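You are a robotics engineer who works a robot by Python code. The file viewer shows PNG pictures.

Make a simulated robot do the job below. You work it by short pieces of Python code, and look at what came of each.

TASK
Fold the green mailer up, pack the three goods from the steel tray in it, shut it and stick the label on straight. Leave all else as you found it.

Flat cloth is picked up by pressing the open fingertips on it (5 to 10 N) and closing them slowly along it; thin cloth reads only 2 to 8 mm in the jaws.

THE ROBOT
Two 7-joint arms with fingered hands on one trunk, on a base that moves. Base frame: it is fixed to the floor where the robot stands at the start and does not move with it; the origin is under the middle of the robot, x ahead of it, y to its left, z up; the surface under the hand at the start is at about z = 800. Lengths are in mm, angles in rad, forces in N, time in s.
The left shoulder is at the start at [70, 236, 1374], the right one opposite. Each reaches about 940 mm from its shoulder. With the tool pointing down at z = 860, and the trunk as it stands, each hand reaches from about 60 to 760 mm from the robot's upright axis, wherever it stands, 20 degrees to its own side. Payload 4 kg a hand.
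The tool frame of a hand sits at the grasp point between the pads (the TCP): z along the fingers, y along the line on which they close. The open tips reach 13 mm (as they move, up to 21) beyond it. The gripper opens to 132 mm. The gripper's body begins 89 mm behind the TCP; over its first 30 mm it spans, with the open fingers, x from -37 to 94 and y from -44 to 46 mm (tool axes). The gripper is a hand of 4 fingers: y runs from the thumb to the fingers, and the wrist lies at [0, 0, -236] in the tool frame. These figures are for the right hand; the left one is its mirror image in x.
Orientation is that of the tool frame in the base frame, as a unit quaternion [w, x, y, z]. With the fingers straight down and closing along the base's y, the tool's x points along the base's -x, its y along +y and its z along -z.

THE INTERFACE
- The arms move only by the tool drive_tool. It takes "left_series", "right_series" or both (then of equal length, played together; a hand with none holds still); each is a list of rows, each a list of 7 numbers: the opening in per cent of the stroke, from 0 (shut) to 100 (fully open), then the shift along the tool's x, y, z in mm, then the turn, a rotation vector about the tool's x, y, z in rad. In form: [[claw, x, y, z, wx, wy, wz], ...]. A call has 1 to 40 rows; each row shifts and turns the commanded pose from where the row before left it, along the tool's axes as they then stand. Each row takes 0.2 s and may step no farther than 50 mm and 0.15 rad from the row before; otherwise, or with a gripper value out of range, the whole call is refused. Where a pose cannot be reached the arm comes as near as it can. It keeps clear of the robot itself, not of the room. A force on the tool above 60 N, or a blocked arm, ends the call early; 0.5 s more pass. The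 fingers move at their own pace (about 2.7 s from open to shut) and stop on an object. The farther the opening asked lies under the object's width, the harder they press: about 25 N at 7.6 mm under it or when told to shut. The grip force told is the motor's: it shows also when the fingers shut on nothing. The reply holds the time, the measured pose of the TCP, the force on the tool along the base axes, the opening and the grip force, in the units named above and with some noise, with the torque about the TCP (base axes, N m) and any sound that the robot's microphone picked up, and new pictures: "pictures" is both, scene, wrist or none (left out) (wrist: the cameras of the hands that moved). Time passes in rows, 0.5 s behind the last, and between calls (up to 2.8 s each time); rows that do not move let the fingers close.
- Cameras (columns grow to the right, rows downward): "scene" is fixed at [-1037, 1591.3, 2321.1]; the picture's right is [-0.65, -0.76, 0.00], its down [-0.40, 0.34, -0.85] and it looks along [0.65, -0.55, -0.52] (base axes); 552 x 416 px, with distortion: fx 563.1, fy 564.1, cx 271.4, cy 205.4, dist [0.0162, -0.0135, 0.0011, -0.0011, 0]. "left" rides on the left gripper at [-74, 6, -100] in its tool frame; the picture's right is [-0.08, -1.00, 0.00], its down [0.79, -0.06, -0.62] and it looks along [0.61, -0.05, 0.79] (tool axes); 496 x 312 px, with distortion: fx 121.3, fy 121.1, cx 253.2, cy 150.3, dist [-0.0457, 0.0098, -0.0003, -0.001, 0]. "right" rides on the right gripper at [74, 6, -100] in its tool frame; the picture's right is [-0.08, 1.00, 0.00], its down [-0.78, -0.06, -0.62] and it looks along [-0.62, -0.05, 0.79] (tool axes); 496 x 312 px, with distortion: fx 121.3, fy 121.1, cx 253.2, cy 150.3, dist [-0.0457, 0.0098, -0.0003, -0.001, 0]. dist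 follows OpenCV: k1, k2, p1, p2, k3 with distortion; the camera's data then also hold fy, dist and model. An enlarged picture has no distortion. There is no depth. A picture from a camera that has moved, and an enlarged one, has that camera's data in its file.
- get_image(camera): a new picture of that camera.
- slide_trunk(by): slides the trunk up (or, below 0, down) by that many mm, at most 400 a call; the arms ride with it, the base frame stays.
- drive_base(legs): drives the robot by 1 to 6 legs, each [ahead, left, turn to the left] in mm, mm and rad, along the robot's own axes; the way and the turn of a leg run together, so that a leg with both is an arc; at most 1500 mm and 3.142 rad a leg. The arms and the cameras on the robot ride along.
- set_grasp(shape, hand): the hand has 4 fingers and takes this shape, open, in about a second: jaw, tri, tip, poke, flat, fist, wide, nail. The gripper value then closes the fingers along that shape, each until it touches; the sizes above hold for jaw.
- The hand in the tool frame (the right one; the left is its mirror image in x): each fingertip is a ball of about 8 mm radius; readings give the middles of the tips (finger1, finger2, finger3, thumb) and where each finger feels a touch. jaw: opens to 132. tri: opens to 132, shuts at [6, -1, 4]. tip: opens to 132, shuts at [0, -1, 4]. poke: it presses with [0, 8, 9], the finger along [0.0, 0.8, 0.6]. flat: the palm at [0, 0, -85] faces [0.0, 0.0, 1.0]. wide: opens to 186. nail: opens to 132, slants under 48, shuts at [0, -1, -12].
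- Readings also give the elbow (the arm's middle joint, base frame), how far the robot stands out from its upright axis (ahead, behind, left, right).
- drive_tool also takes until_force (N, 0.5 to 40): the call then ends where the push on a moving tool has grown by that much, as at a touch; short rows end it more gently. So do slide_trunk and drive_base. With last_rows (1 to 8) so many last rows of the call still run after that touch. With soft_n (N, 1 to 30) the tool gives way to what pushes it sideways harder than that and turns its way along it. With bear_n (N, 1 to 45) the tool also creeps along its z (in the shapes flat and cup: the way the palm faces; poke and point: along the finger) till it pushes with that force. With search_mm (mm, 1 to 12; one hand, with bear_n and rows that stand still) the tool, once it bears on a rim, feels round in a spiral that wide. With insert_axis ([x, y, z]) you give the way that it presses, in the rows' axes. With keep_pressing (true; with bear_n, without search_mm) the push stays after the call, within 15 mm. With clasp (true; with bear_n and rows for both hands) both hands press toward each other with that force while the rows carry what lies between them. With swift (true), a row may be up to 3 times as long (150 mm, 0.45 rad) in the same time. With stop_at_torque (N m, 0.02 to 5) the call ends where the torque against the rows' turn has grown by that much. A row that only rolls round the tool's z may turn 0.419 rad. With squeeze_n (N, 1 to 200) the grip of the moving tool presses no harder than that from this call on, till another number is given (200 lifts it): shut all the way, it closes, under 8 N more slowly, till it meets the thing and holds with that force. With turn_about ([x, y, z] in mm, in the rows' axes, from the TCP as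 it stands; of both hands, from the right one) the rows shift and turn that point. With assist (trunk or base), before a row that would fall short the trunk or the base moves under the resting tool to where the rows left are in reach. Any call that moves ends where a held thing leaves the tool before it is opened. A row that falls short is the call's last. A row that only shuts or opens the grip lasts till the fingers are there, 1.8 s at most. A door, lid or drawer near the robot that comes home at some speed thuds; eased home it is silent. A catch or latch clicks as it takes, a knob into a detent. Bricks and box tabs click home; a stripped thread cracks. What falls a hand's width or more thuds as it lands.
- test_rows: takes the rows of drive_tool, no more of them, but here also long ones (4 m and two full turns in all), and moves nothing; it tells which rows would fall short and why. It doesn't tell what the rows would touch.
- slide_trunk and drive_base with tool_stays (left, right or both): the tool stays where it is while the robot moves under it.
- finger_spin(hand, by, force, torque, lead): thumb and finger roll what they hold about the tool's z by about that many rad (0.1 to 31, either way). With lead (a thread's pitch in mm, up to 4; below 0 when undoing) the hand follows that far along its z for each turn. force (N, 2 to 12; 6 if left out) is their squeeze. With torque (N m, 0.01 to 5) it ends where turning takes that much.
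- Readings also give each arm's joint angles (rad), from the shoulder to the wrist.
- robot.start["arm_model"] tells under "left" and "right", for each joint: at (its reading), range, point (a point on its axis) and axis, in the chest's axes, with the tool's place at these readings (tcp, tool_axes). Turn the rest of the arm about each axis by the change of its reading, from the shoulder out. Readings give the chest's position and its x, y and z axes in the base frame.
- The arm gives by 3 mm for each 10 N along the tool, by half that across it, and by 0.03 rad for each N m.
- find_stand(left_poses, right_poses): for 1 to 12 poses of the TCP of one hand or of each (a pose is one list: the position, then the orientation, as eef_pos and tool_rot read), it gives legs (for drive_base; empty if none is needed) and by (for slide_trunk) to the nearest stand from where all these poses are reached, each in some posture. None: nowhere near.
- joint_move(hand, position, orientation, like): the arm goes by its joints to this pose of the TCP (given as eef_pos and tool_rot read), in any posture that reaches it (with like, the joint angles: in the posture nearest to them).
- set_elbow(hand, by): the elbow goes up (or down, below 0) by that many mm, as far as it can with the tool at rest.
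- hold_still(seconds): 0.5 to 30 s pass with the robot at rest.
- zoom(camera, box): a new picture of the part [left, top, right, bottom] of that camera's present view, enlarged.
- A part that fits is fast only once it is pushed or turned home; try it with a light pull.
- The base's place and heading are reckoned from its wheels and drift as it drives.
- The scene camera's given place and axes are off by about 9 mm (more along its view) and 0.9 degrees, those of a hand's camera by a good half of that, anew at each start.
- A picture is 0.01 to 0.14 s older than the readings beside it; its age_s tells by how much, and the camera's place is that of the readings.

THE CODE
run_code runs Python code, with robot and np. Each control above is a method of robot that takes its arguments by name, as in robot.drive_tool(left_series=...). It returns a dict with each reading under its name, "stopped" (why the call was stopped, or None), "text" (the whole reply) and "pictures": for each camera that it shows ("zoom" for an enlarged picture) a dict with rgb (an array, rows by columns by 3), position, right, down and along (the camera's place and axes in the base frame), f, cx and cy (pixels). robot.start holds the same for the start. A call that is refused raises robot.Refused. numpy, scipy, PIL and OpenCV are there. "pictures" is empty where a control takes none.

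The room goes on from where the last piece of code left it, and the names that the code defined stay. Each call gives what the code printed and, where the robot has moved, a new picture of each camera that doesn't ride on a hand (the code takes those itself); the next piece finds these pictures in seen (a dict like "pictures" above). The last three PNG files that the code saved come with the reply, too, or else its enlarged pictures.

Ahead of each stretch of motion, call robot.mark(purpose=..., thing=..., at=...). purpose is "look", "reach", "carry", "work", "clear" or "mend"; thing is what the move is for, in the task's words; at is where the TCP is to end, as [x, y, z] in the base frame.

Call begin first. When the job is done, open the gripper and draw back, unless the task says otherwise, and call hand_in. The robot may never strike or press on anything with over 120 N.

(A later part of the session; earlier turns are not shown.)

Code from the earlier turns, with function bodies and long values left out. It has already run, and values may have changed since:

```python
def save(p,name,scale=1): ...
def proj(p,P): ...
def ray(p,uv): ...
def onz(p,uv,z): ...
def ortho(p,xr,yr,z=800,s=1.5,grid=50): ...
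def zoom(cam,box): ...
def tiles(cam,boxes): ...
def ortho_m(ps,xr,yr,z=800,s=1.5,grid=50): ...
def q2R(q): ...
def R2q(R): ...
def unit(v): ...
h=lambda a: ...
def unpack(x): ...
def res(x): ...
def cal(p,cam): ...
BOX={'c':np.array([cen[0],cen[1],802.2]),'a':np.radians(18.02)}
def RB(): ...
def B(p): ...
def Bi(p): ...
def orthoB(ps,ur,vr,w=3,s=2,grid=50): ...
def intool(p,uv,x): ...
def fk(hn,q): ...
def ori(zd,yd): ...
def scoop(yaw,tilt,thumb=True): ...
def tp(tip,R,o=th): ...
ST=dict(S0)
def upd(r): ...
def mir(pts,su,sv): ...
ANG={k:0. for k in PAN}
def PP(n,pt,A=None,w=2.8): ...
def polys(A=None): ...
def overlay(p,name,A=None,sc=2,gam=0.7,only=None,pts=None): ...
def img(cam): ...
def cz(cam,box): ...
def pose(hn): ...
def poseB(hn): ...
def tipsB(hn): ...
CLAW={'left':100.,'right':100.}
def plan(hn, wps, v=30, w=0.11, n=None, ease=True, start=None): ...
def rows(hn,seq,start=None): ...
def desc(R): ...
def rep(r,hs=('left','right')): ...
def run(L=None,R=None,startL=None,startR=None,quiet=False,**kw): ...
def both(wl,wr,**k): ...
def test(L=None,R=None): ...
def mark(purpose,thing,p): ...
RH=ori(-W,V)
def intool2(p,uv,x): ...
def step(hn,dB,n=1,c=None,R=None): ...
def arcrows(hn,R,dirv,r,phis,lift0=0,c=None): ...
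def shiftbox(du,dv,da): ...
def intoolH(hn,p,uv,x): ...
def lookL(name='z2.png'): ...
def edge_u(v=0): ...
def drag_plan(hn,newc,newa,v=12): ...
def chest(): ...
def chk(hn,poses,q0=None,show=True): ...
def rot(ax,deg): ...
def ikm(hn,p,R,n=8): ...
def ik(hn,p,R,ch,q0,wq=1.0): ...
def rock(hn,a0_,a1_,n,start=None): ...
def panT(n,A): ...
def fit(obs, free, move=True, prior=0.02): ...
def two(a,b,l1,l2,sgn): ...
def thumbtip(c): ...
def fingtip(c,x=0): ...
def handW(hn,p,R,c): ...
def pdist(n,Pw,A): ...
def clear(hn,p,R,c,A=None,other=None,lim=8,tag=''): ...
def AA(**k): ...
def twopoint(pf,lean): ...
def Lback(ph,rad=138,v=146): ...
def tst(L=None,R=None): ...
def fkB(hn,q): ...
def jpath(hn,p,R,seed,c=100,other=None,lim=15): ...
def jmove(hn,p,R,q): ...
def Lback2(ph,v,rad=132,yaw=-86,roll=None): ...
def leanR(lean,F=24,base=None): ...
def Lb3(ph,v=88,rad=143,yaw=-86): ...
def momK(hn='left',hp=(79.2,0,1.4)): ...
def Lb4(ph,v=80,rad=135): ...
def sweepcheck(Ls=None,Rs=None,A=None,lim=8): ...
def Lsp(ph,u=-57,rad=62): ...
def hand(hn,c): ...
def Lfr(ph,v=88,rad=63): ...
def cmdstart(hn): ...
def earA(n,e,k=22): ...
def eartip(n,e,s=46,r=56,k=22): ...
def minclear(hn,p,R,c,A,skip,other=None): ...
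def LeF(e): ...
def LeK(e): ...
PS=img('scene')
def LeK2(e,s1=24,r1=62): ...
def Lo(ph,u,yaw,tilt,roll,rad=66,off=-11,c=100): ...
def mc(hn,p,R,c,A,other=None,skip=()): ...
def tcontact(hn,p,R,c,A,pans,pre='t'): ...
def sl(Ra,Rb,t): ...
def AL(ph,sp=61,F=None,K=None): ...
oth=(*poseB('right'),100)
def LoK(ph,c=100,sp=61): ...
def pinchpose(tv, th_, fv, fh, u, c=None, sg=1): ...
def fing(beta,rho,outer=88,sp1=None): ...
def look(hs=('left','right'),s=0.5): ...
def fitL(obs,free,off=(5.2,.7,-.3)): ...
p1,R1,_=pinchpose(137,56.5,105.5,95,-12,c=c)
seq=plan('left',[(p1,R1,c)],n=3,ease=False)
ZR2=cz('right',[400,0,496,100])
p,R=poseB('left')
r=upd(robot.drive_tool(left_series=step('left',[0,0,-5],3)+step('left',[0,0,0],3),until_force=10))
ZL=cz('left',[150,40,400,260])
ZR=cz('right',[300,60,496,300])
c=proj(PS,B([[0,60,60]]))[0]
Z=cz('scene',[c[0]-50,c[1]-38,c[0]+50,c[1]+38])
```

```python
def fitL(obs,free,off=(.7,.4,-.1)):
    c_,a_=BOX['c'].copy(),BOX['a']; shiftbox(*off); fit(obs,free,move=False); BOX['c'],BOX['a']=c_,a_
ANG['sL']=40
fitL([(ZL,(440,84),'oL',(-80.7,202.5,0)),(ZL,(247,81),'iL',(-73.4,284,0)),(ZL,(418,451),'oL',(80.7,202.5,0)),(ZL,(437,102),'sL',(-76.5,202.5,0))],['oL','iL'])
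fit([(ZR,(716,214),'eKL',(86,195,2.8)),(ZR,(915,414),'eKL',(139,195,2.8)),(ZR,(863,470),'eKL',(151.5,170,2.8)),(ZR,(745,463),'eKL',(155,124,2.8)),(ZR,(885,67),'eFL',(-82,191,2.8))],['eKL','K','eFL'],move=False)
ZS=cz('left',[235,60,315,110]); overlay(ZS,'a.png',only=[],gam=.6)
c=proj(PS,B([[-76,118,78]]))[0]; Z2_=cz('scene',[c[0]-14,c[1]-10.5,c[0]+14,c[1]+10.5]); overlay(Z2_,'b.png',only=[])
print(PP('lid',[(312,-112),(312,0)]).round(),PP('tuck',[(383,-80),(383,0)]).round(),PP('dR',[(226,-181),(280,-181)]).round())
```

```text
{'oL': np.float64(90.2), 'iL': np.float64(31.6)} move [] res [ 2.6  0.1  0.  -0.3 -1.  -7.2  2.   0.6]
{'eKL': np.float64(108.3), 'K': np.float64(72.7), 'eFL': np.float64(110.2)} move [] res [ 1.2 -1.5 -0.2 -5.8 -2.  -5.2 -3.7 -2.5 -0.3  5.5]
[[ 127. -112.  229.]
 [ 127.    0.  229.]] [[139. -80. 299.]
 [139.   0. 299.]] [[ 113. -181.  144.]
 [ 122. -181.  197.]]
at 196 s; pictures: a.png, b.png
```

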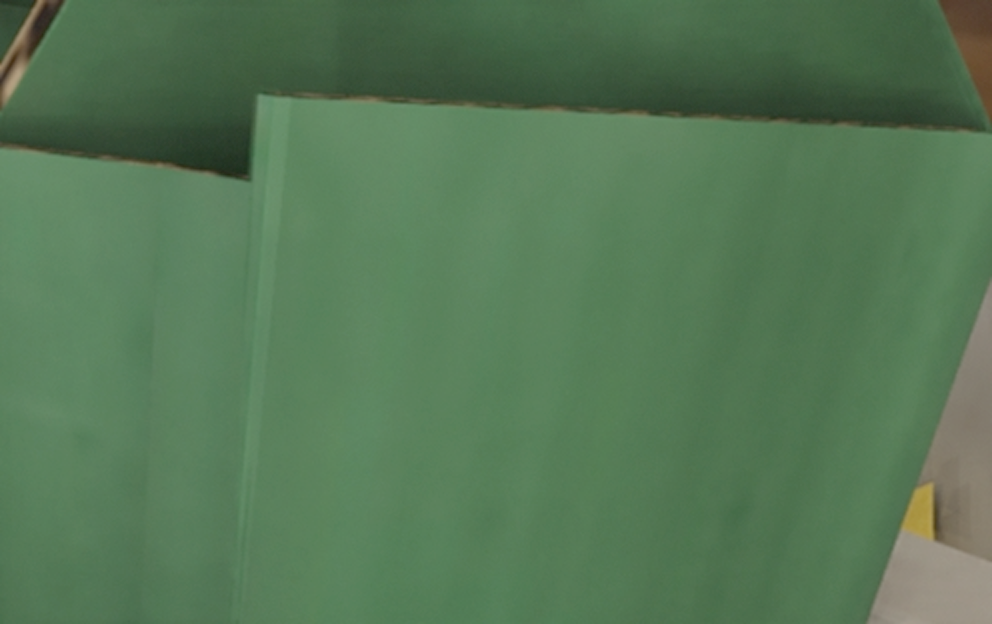

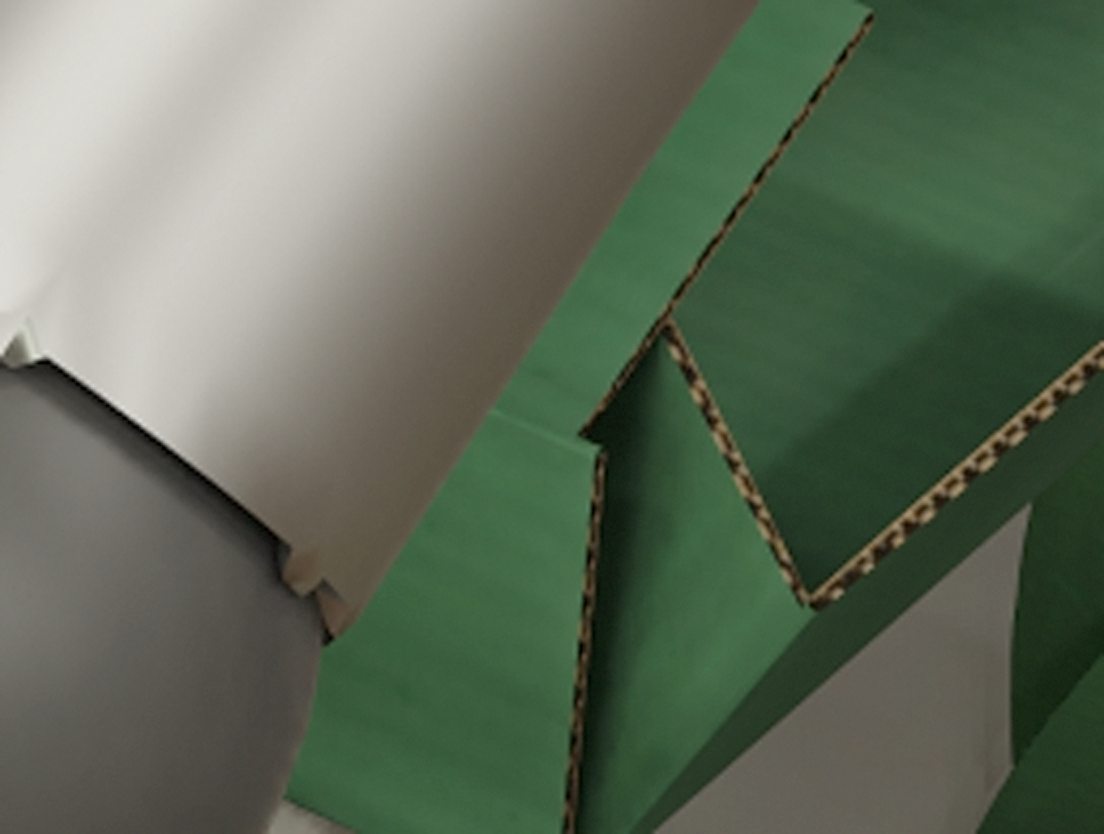

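```python
p,R=poseB('left'); mark('work','mailer: left inner wall',p+[0,1,-5])
r=upd(robot.drive_tool(left_series=step('left',[0,1.5,-6],4)+step('left',[0,0,0],3),until_force=10)); rep(r,['left']); print(tipsB('left').round(1))
ZL=cz('left',[150,40,400,260]); overlay(ZL,'a.png',only=[],gam=.6)
ZR=cz('right',[300,60,496,300]); overlay(ZR,'c.png',only=[],gam=.45)
c=proj(PS,B([[-76,100,70]]))[0]; Z2_=cz('scene',[c[0]-20,c[1]-15,c[0]+20,c[1]+15]); overlay(Z2_,'b.png',only=[])
```

```text
t 197.6 stopped None
  left [-13.8 122.6  74.1] z[ 0.   -0.81 -0.59] y[-0.   -0.59  0.81] F [-2.  -1.3 15.5] T [-0.38  0.04 -0.03] open 34.6 q [-0.1   0.96 -0.51  1.93 -0.85  0.1   0.31]
   left_mean force : [-0.06, -2.49, 15.01]
   left_touch : [[-25.2, 25.1, 14.9], [-1.9, 25.0, 13.6], [20.9, 24.1, 14.0], None]
   right_mean force : [-1.73, -0.38, 32.31]
   right_still pressing with : 32
   right_touch : [[23.8, 74.0, 12.6], [0.2, 74.2, 10.4], [-23.3, 74.3, 10.5], [-0.1, -77.0, 10.0]]
   left joints allow a turn about the tool's z of : [3.491, -2.793]
[[-36.9 103.   92. ]
 [-13.4 103.6  92.1]
 [  8.6 104.   91.8]
 [-13.  135.   51.7]]
at 198 s; pictures: scene, a.png, c.png, b.png
```

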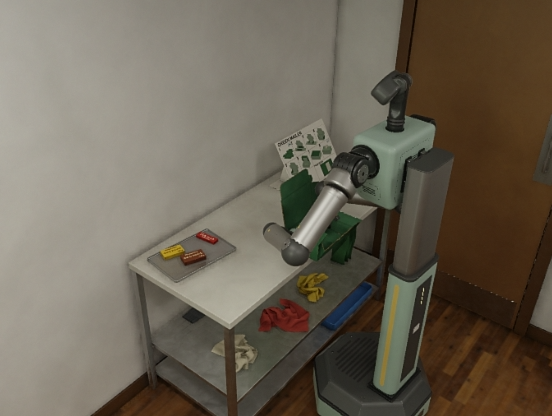

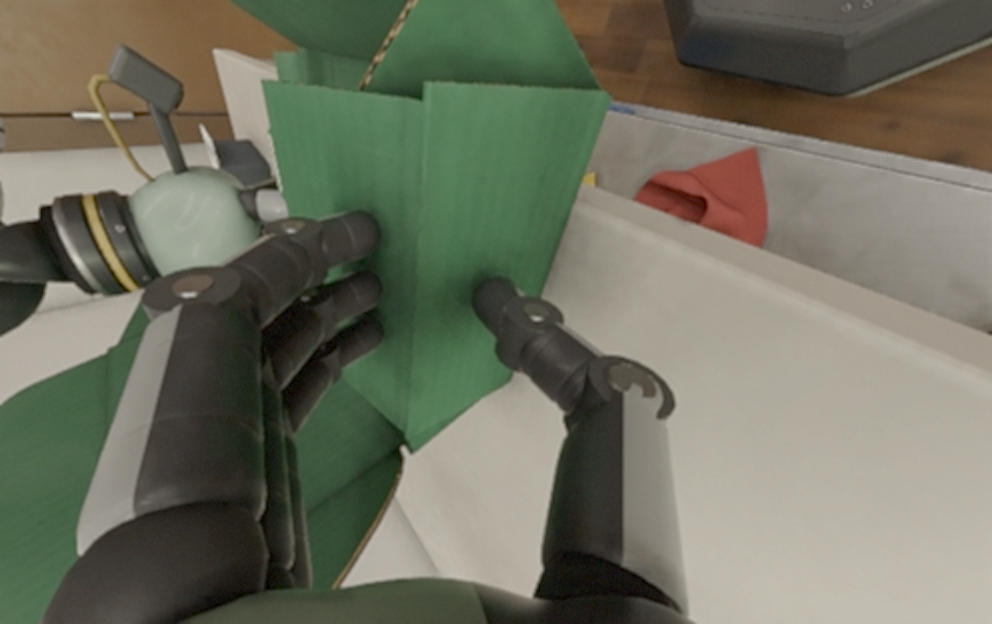

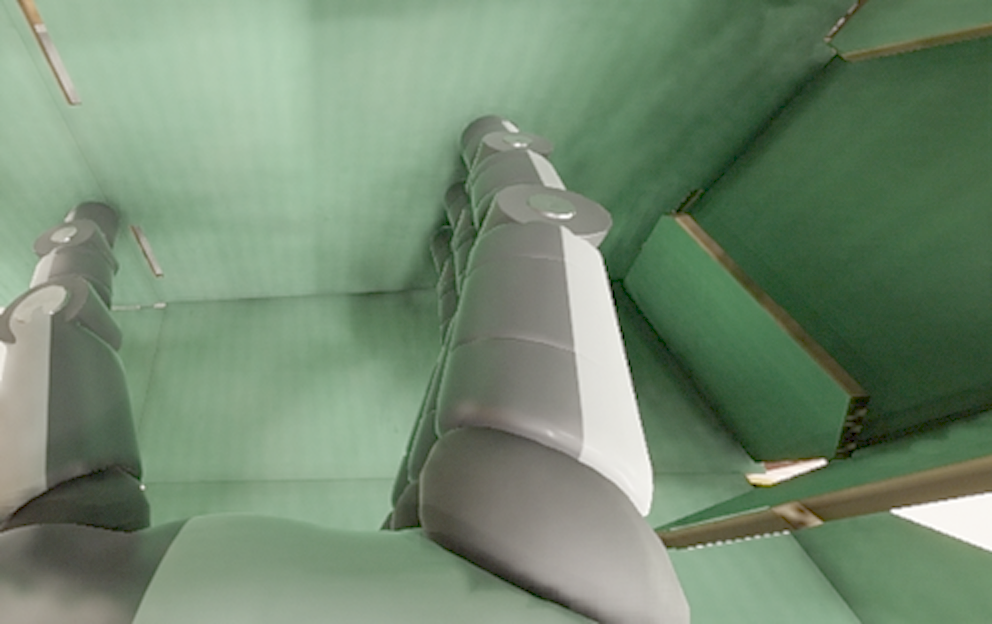

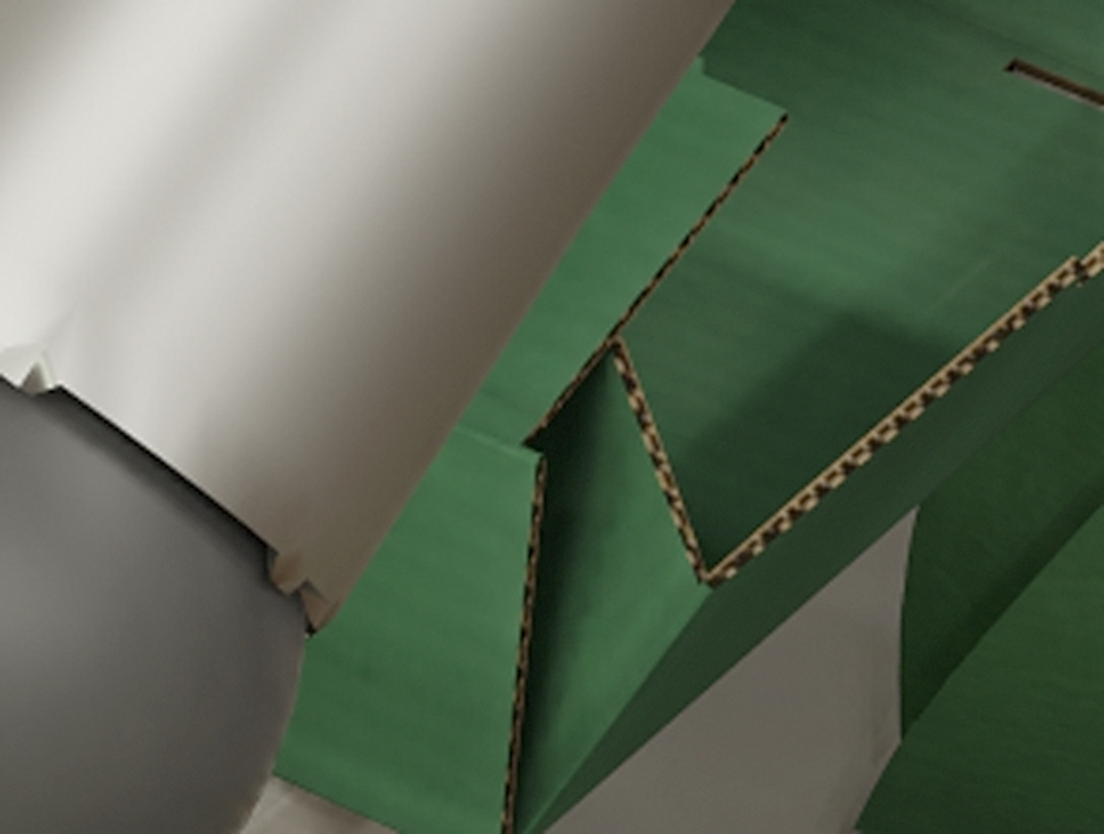

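```python
ANG['sL']=60; ANG['iL']=25
fitL([(ZL,(424,82),'oL',(-80.7,202.5,0)),(ZL,(263,80),'iL',(-73.4,284,0)),(ZL,(421,100),'sL',(-76.5,202.5,0)),(ZL,(610,93),'oL',(-80.7,123.5,0))],['oL','iL'])
fit([(Z2_,(707,580),'F',(-157,121,1.4))],['F'],move=False)
fit([(ZR,(672,213),'eKL',(86,195,2.8)),(ZR,(850,397),'eKL',(139,195,2.8)),(ZR,(833,457),'eKL',(151.5,170,2.8)),(ZR,(762,460),'eKL',(155,124,2.8)),(ZR,(828,41),'eFL',(-82,191,2.8)),(ZR,(843,53),'eFL',(-86,195,2.8))],['eKL','K','eFL'],move=False)
overlay(ZR,'c.png',gam=.45,only=['eKL','eFL','iL','K']); overlay(Z2_,'b.png',only=['oL','iL','F','eFL'])
c=proj(PS,B([[60,0,150]]))[0]; Z=cz('scene',[c[0]-70,c[1]-52,c[0]+70,c[1]+52]); overlay(Z,'a.png',only=['lid','tuck','dR','dL','eKR'])
```

```text
{'oL': np.float64(95.0), 'iL': np.float64(13.0)} move [] res [ 0.1  0.8 -0.   0.6 -0.7  1.1  0.4  0.7]
{'F': np.float64(63.6)} move [] res [ 0.1 -0.1]
{'eKL': np.float64(116.4), 'K': np.float64(75.2), 'eFL': np.float64(120.0)} move [] res [ 0.5 -0.2  0.  -4.3 -1.  -3.5 -5.7 -0.9 -1.   7.9 -0.7  7.5]
at 198 s; pictures: c.png, b.png, a.png
```

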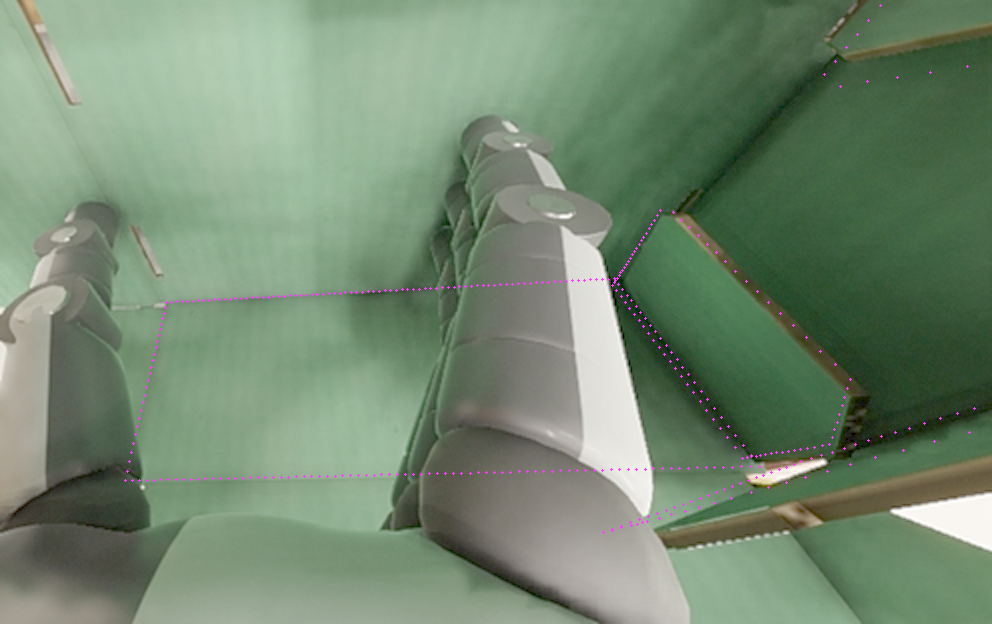

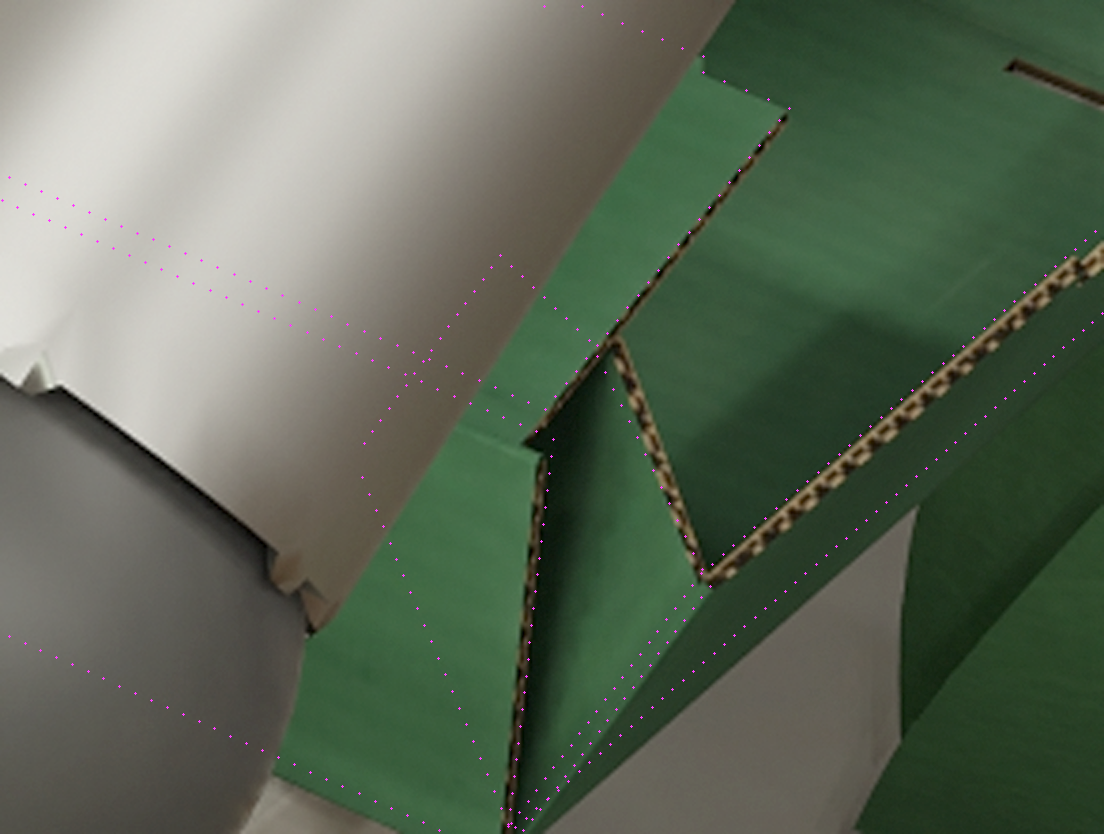

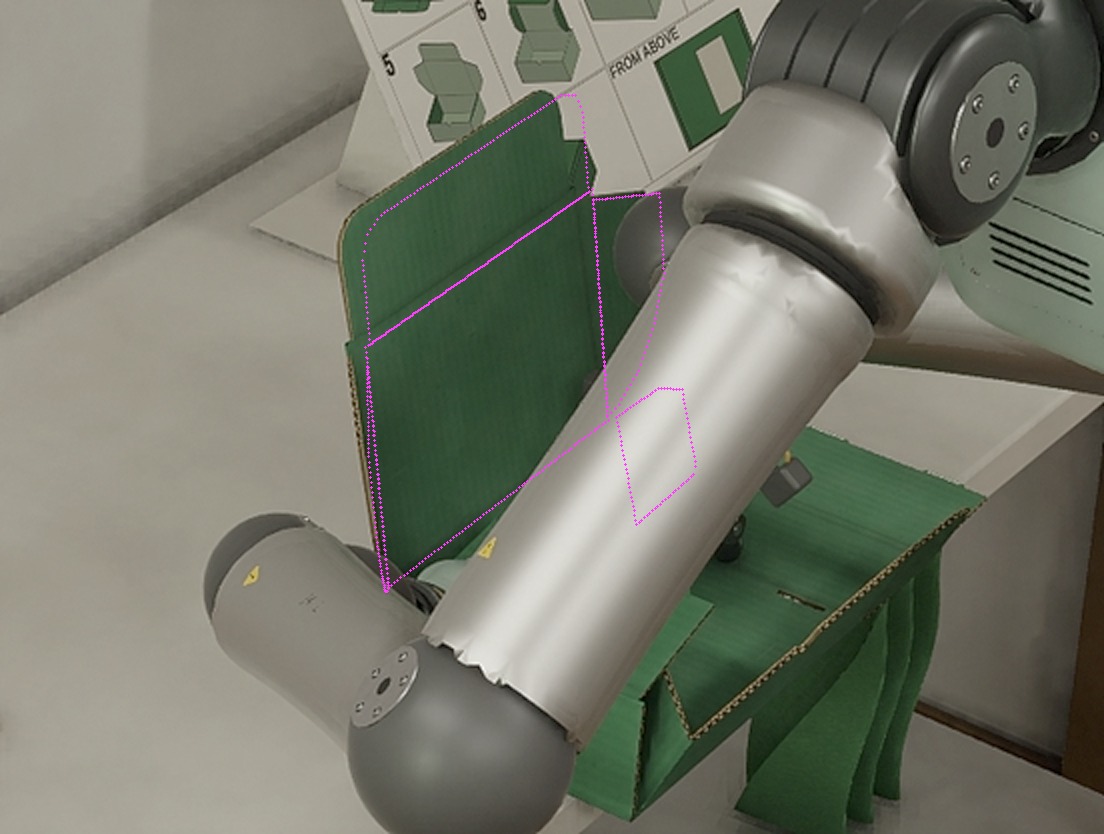

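```python
st=cmdstart('left'); print(st[0],poseB('left')[0])
u0=poseB('left')[0][0]
keys=[(134.6,53,103,96),(134.2,55,100.5,104),(134,52,96.5,110),(134,46,93.5,112)]
seq=[pinchpose(*k,u0) for k in keys]; cE=seq[-1][2]; print([round(s[2],1) for s in seq])
seq[0]=pinchpose(*keys[0],u0,c=CLAW['left'])
seq.append(seq[-1])
for dh,dv in ((-3,0),(-7,.2),(-11,.5),(-14.5,.8),(-17,1),(-19,1.2),(-20,1.3)):
    p,R,c=seq[3]; seq.append((p+np.array([0,dv,dh]),R,c))
seq+=[seq[-1]]*2
print(seq[-1][0]+seq[-1][1]@fingtip(cE),seq[-1][0]+seq[-1][1]@thumbtip(cE),desc(seq[-1][1])); print(tst(seq))
clear('left',*seq[-1],AA(oL=90,sL=60,iL=20),oth,lim=12)
mark('mend','mailer: left inner wall',seq[-1][0])
r=run(L=seq,startL=st); print(tipsB('left').round(1),ST['left_fingertips'])
ZL=cz('left',[150,40,400,260]); overlay(ZL,'a.png',only=[],gam=.6)
ZR=cz('right',[300,60,496,300]); overlay(ZR,'c.png',only=[],gam=.45)
c=proj(PS,B([[-76,100,60]]))[0]; Z2_=cz('scene',[c[0]-24,c[1]-18,c[0]+24,c[1]+18]); overlay(Z2_,'b.png',only=[])
```

```text
[-13.6  123.18  70.65] [-13.82 122.58  74.1 ]
[np.float64(27.2), np.float64(31.8), np.float64(39.1), np.float64(45.4)]
[-13.82  94.79  92.01] [-13.82 135.3   26.  ] z[ 0.   -0.86 -0.51] y[ 0.   -0.51  0.86]
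every row is in reach
 left [-14. 118.  62.] eFL/ftip:8.2 oL/ttip:0.9 oL/t0:8.3 iL/ftip:-5.5 iL/f0:1.9
t 200.8 stopped None
  left [-15.6 118.1  65.1] z[ 0.   -0.86 -0.52] y[ 0.   -0.52  0.86] F [-1.6 -0.1 12.7] T [-0.21 -0.01 -0.03] open 64.2 q [-0.1   0.93 -0.52  1.84 -0.83  0.22  0.24]
  right [ 15.5 -51.1  13. ] z[ 0.  0. -1.] y[0. 1. 0.] F [-1.5  0.1 31.7] T [-0.33  0.05 -0.07] open 132.2 q [-0.05  0.01 -0.52  1.78 -0.11 -1.73 -1.04]
   left_mean force : [-0.81, -0.69, 13.43]
   left_touch : [[-23.9, 40.7, 11.1], [-0.9, 41.5, 10.6], [23.3, 41.2, 10.7], [0.6, -32.1, 10.7]]
   right_mean force : [-1.41, 0.43, 32.02]
   right_still pressing with : 32
   right_touch : [[22.8, 75.0, 11.2], [0.0, 75.2, 11.6], [-23.7, 74.1, 11.2], [-0.2, -75.0, 11.5]]
   left joints allow a turn about the tool's z of : [3.316, -2.967]
[[-38.3  89.9 100.8]
 [-15.9  90.9 101.5]
 [  7.   89.8  99.6]
 [-16.1 134.4  31.5]] [[-22.7, 45.1, 5.7], [-0.3, 45.2, 4.5], [22.6, 44.2, 6.5], [-0.4, -37.2, 3.3]]
at 201 s; pictures: scene, a.png, c.png, b.png
```

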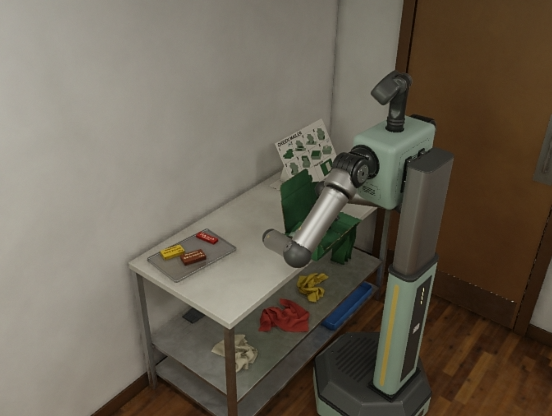

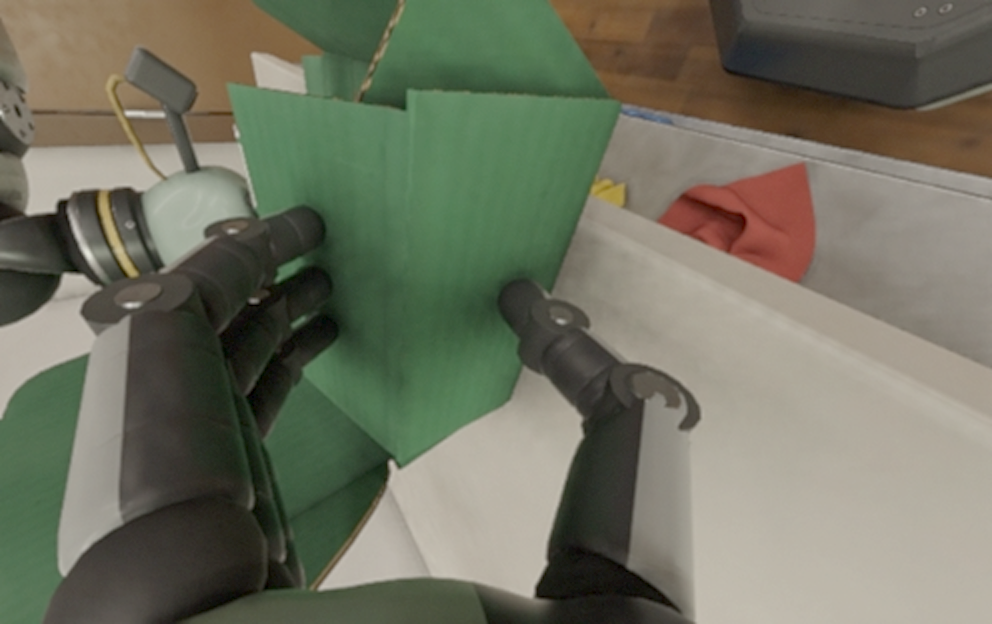

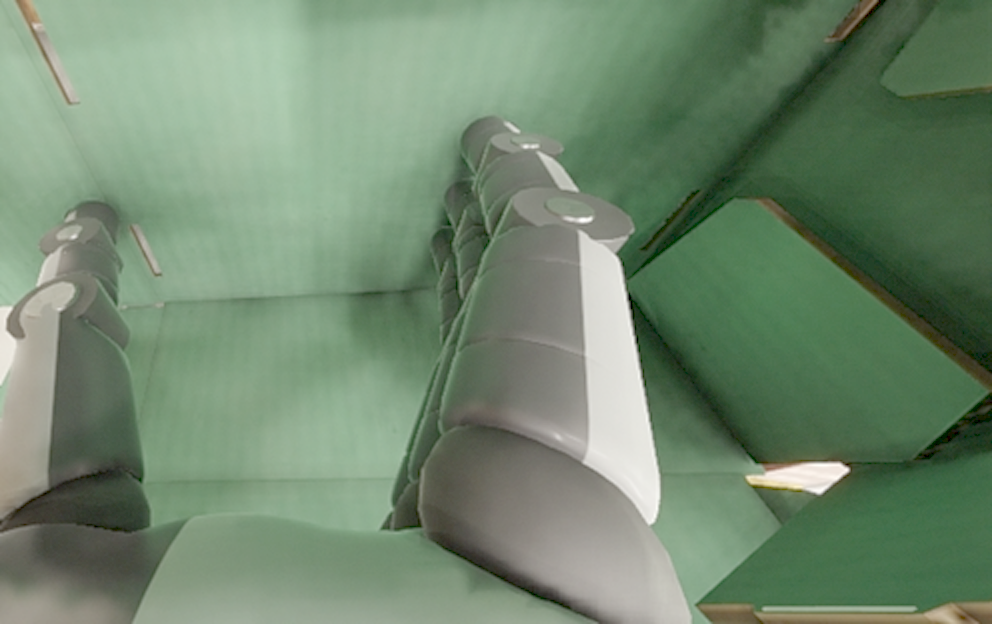

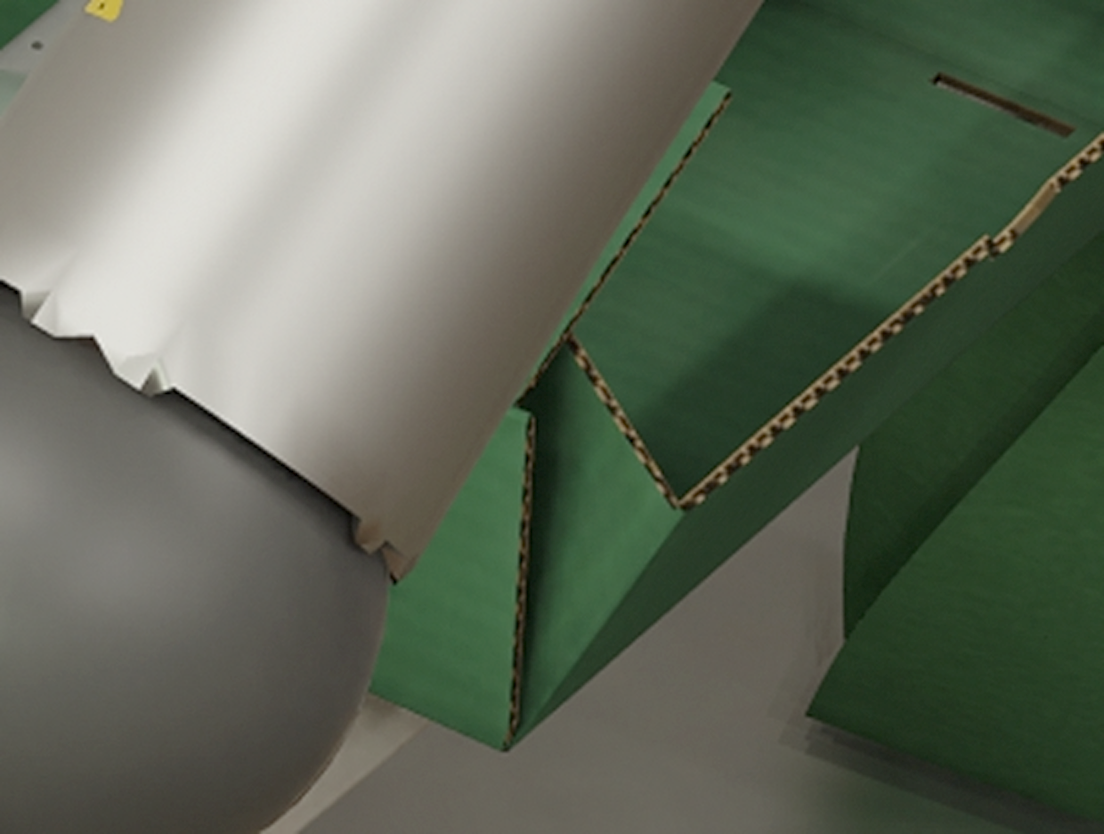

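```python
ANG['sL']=55; ANG['iL']=15; ANG['oL']=91
fitL([(ZL,(407,90),'oL',(-80.7,202.5,0)),(ZL,(228,84),'iL',(-73.4,284,0)),(ZL,(406,110),'sL',(-76.5,202.5,0)),(ZL,(620,101),'oL',(-80.7,123.5,0))],['oL','iL'])
fit([(Z2_,(679,506),'F',(-157,121,1.4))],['F'],move=False)
fit([(ZR,(757,198),'eKL',(86,195,2.8)),(ZR,(985,386),'eKL',(139,195,2.8)),(ZR,(915,459),'eKL',(151.5,170,2.8)),(ZR,(762,462),'eKL',(155,124,2.8))],['eKL','K'],move=False)
print(PP('F',(-157,-40,0)).round(1))
stR=cmdstart('right'); p0=poseB('right')[0]; othL=(*poseB('left'),CLAW['left'])
uF=PP('F',(-157,-40,0))[0]
wps=[(p0+[-3,-2,35],RH,88),(np.array([-30,-58,92]),RH,62),(np.array([-125,-62,103]),RH,35),(np.array([uF-43,-62,80]),RH,22),(np.array([uF-40,-62,57]),RH,22)]
seqA=plan('right',wps,v=26,start=stR); print(len(seqA),[round(s[2]) for s in seqA]); print(tst(R=seqA)); sweepcheck(None,seqA,lim=6)
```

```text
{'oL': np.float64(90.0), 'iL': np.float64(15.9)} move [] res [ 0.1  1.3 -0.   0.8 -1.1  1.7 -0.8  1.3]
{'F': np.float64(64.1)} move [] res [ 0.3 -0.3]
{'eKL': np.float64(101.2), 'K': np.float64(74.7)} move [] res [ 0.1  0.   0.6 -2.6 -2.6 -3.6 -4.4 -1.5]
[-114.5  -40.    70.8]
15 [98, 93, 87, 80, 74, 67, 61, 54, 48, 41, 35, 28, 22, 22, 22]
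every row is in reach
0 right [ 16. -52.  14.] base/ftip:-2.1 base/ttip:-1.7 base/t0:5.7 base/f0:5.9 oR/ttip:-2.0 oR/t0:5.7 table/ftip:0.7 table/ttip:0.8
at 201 s; pictures: scene
```

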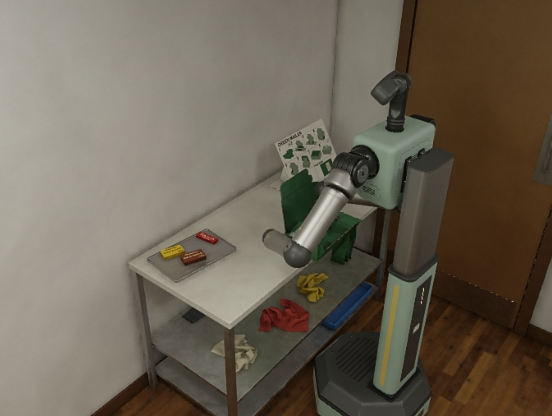

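```python
wps=[(p0+[-1,0,12],RH,100),(p0+[-6,-3,45],RH,86),(np.array([-35,-58,94]),RH,62),(np.array([-125,-62,103]),RH,35),(np.array([uF-43,-62,80]),RH,22),(np.array([uF-40,-62,58]),RH,22)]
seqA=plan('right',wps,v=26,start=stR)
cs=[s[2] for s in seqA]; print(np.round(cs))
seqA=[(p,R,100 if c>97.5 else c) for p,R,c in seqA]
seqB=[(np.array([u,-62,h_]),RH,22) for u,h_ in ((-151,58),(-145,59.5),(-138,62),(-131,64),(-125,65),(-120,65.5),(-117,65.5))]
mark('reach','mailer: front wall',seqA[-1][0]); r=run(R=seqA,startR=stR,squeeze_n=20,quiet=True); print(r['stopped'])
if not r['stopped']:
    mark('work','mailer: front wall',seqB[-1][0]); r=run(R=seqB+[seqB[-1]]*2)
print(tipsB('left').round(1))
ZL=cz('left',[150,40,400,260]); overlay(ZL,'a.png',only=[],gam=.6)
PR=img('right'); overlay(PR,'c.png',AA(F=87),only=['eKL','K','F','eFL','iL'],gam=.5)
c=proj(PS,B([[0,30,90]]))[0]; Z=cz('scene',[c[0]-56,c[1]-42,c[0]+56,c[1]+42]); overlay(Z,'b.png',AA(F=87),only=['lid','F'])
```

```text
[100.  99.  92.  86.  79.  73.  67.  60.  54.  48.  41.  35.  29.  22.  22.  22.]
None
t 207.4 stopped None
  left [-15.2 119.1  62.6] z[ 0.   -0.85 -0.52] y[ 0.   -0.52  0.85] F [-1.7  1.1 10.4] T [-0.11  0.02 -0.03] open 62.6 q [-0.1   0.93 -0.53  1.84 -0.83  0.21  0.24]
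  right [-118.3  -63.    65. ] z[ 0.  0. -1.] y[0. 1. 0.] F [-0.7 -0.7  0.7] T [-0.   -0.01  0.05] open 29.9 q [-0.33  0.2  -0.64  2.22 -0.16 -1.84 -0.85]
   left_mean force : [-1.22, 0.02, 10.4]
   left_touch : [[-24.0, 38.9, 9.6], [-0.4, 40.0, 9.9], [23.3, 39.9, 9.3], [-0.8, -30.6, 10.7]]
   right_mean force : [-1.13, -0.1, 0.46]
   right_touch : [None, None, [-31.5, 38.9, -12.1], None]
   right joints allow a turn about the tool's z of : [4.189, -2.269]
[[-37.7  91.3  96.8]
 [-15.3  91.1  96.8]
 [  8.1  91.   97. ]
 [-15.2 135.4  29. ]]
at 207 s; pictures: scene, a.png, c.png, b.png
```

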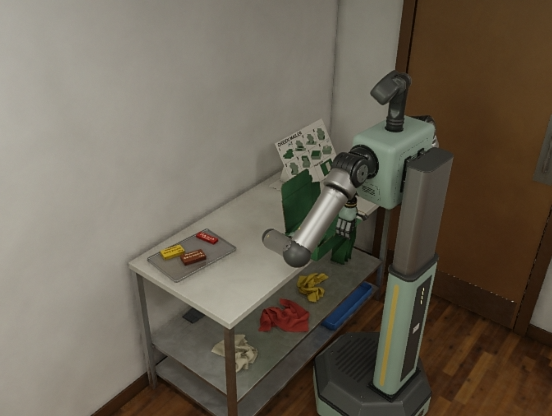

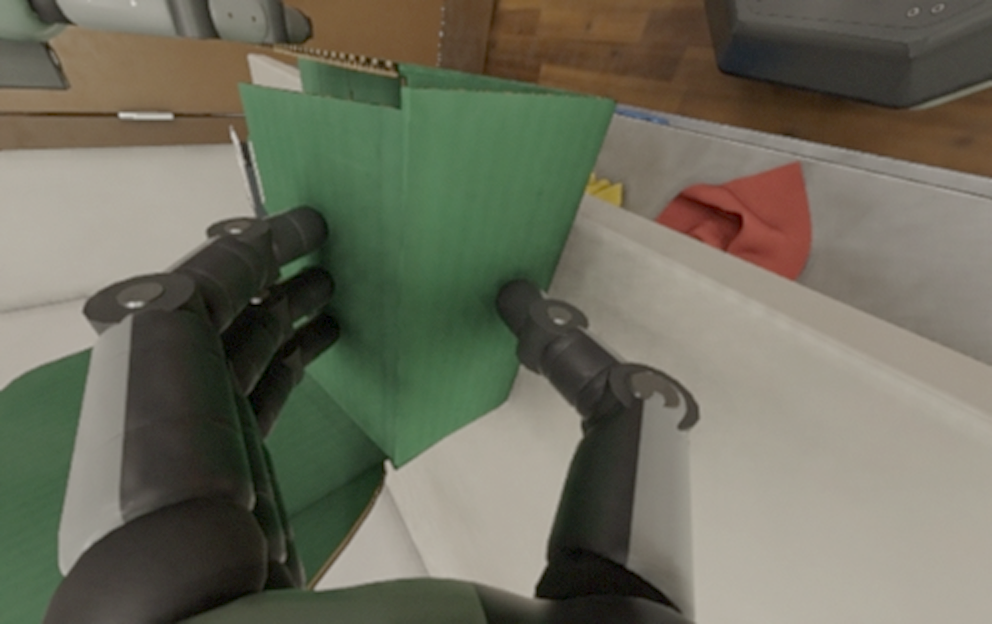

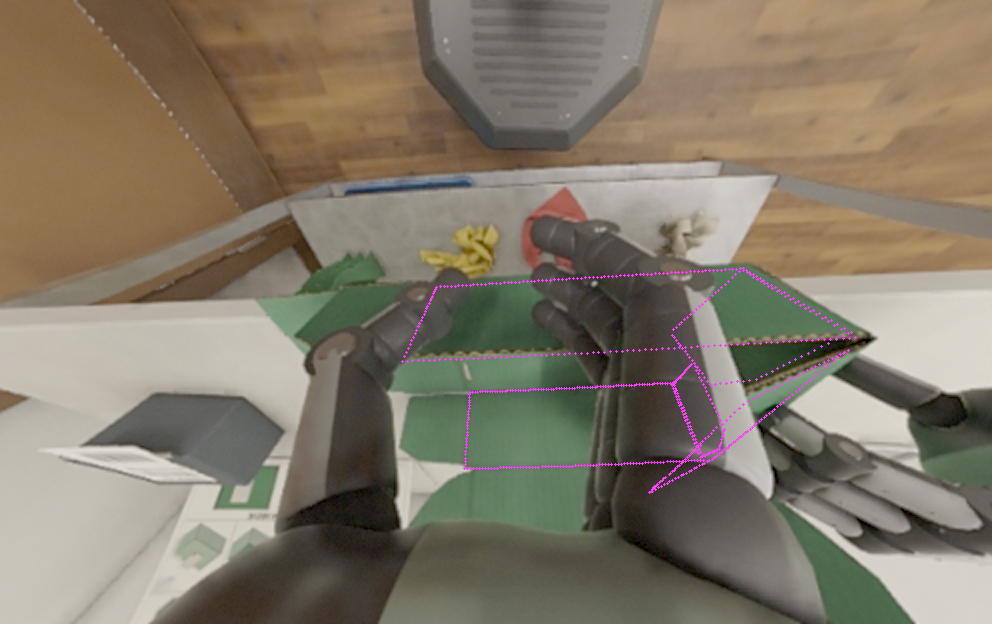

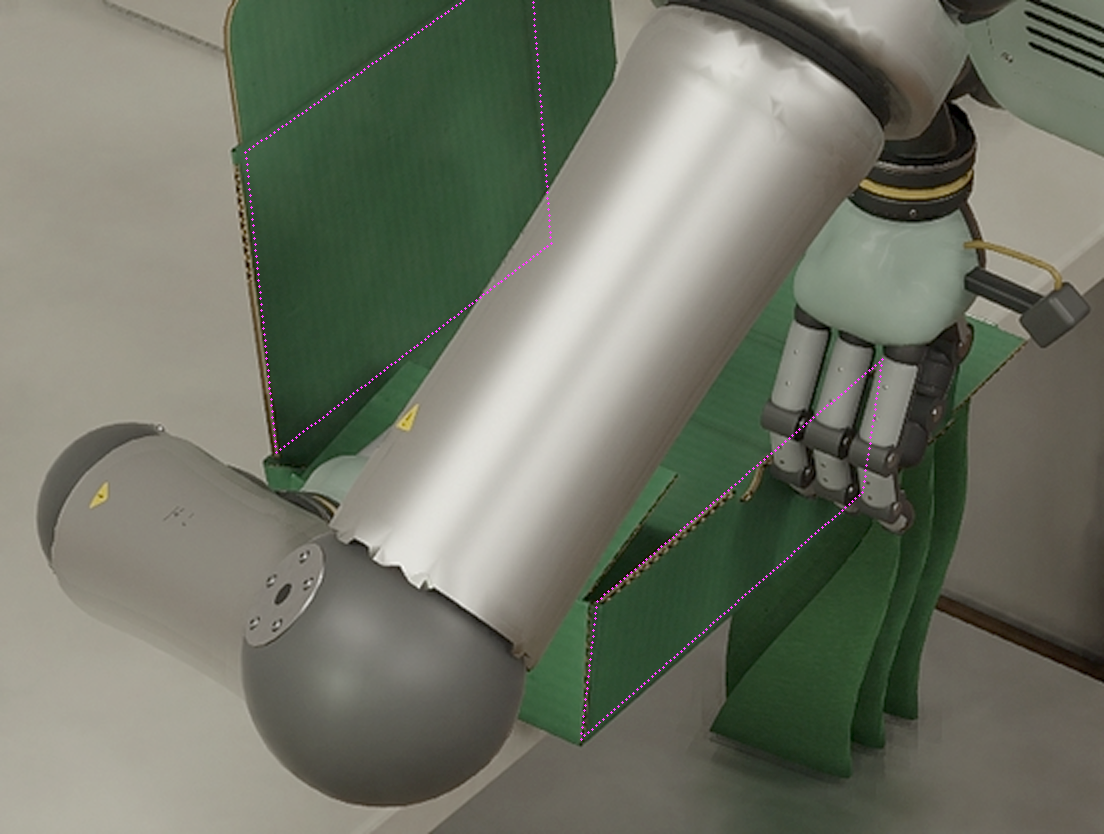

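```python
ANG.update(F=86,eFL=90)
p,R=poseB('left'); mark('work','mailer: left inner wall',p+[0,0,-8])
r=upd(robot.drive_tool(left_series=step('left',[0,0,-10],8)+step('left',[0,0,0],4),until_force=11)); rep(r); print(tipsB('left').round(1))
ZL=cz('left',[150,40,400,260]); overlay(ZL,'a.png',only=[],gam=.6)
c=proj(PS,B([[0,30,90]]))[0]; Z=cz('scene',[c[0]-56,c[1]-42,c[0]+56,c[1]+42]); overlay(Z,'b.png',only=['lid','F'])
```

```text
t 209.9 stopped None
  left [-14.5 117.5  57.5] z[ 0.   -0.86 -0.51] y[-0.   -0.51  0.86] F [-1.2  1.3 19.8] T [-0.19 -0.02 -0.03] open 65.4 q [-0.1   0.92 -0.53  1.81 -0.83  0.23  0.21]
  right [-118.7  -63.2   64.9] z[ 0.  0. -1.] y[0. 1. 0.] F [-0.2  0.2  0.4] T [ 0.02 -0.03  0.  ] open 30.0 q [-0.33  0.2  -0.64  2.22 -0.16 -1.84 -0.85]
   left_mean force : [-1.65, -0.18, 19.53]
   left_touch : [[-23.0, 43.8, 9.5], [0.5, 42.3, 8.6], [23.8, 42.9, 9.2], [-0.3, -29.8, 9.8]]
   right_mean force : [-0.62, 0.12, 0.28]
   right_touch : [None, None, [-31.2, 38.9, -12.2], None]
   left joints allow a turn about the tool's z of : [3.316, -2.967]
[[-37.3  88.2  96.9]
 [-14.7  88.7  96.9]
 [  8.5  87.8  95.2]
 [-14.6 131.8  26. ]]
at 210 s; pictures: scene, a.png, b.png
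```

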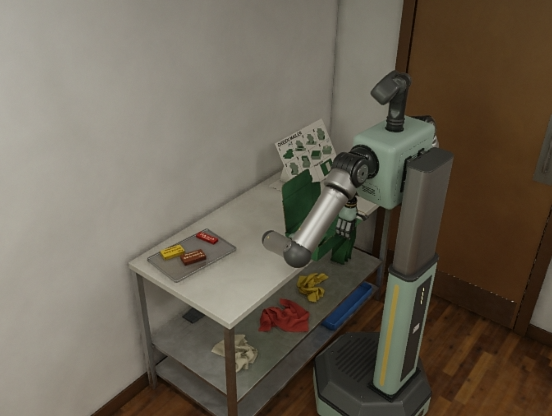

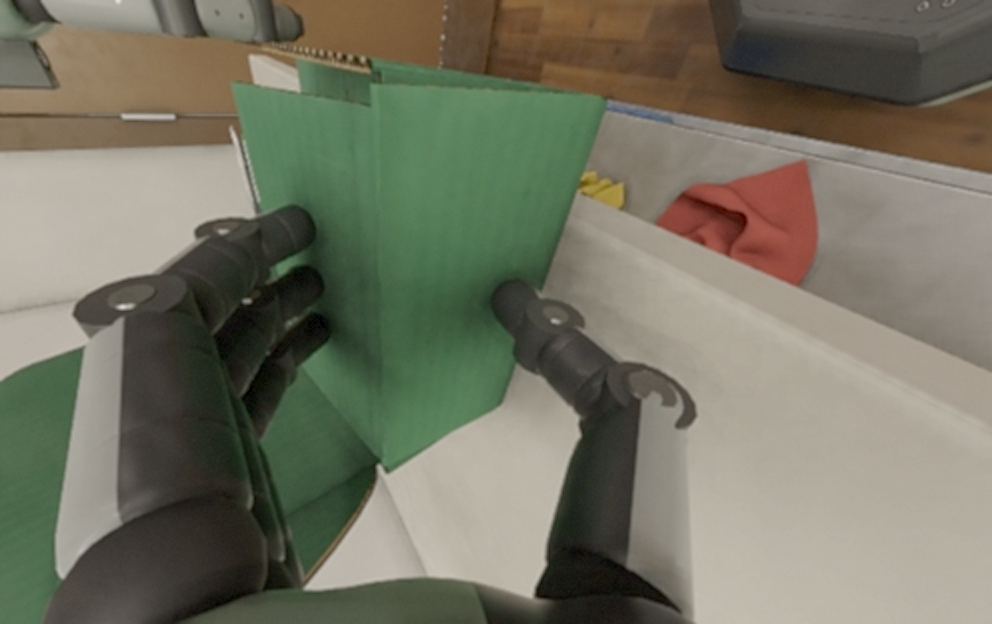

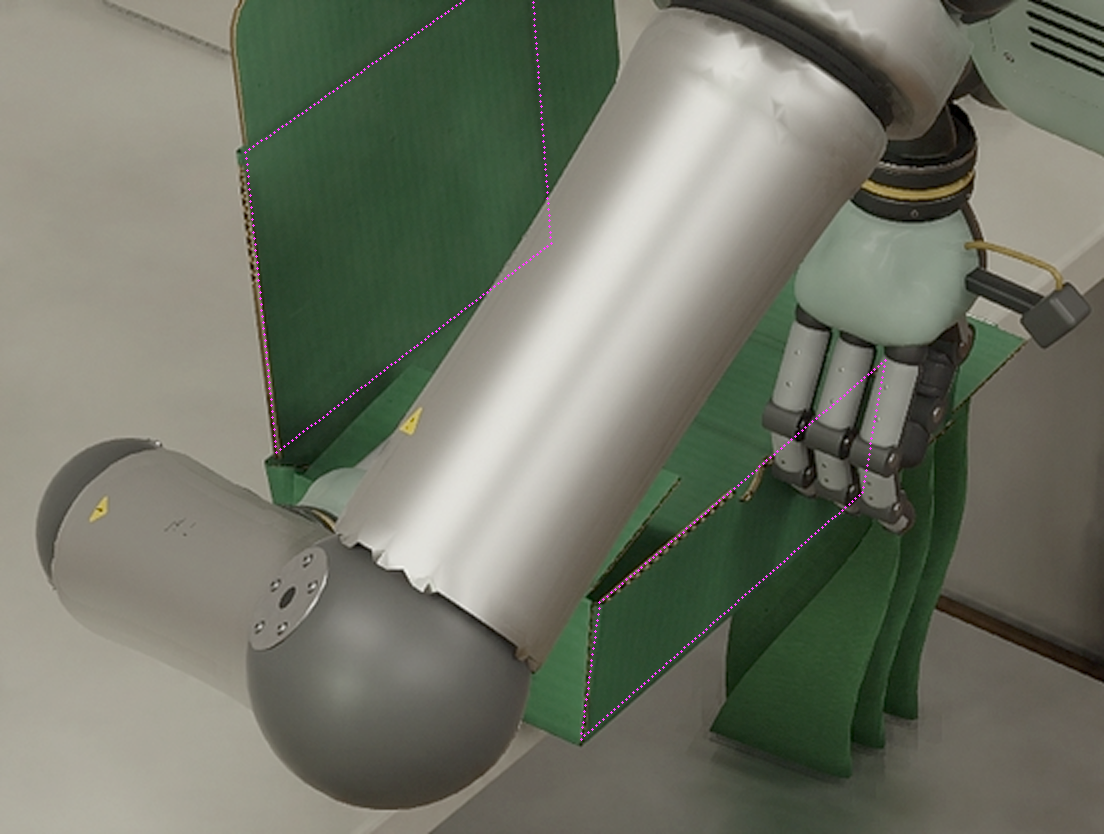

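```python
look(['left'],2.0)
ZL=cz('left',[150,40,400,260]); overlay(ZL,'a.png',only=[],gam=.6)
Z=cz('scene',[c[0]-56,c[1]-42,c[0]+56,c[1]+42]); overlay(Z,'b.png',only=['lid','F'])
```

```text
t 211.9 stopped None
  left [-14.5 117.5  57.5] z[ 0.   -0.86 -0.52] y[-0.01 -0.52  0.86] F [-1.2  0.2 19. ] T [-0.24 -0.04 -0.04] open 65.4 q [-0.1   0.92 -0.53  1.81 -0.83  0.23  0.21]
   left_mean force : [-1.76, -0.18, 19.08]
   left_touch : [[-23.4, 43.4, 9.1], [0.8, 41.9, 8.6], [23.9, 43.0, 10.0], [0.0, -30.2, 10.4]]
   right_mean force : [-0.63, -0.09, 0.07]
   right_touch : [None, None, [-31.4, 38.5, -12.5], None]
left tips [[-37.4, 88.2, 96.8], [-14.8, 88.6, 96.8], [8.4, 87.7, 95.1], [-14.6, 131.9, 26.0]] grip 4.9 meanF [-1.8  0.2 19.1]
at 212 s; pictures: scene, a.png, b.png
```

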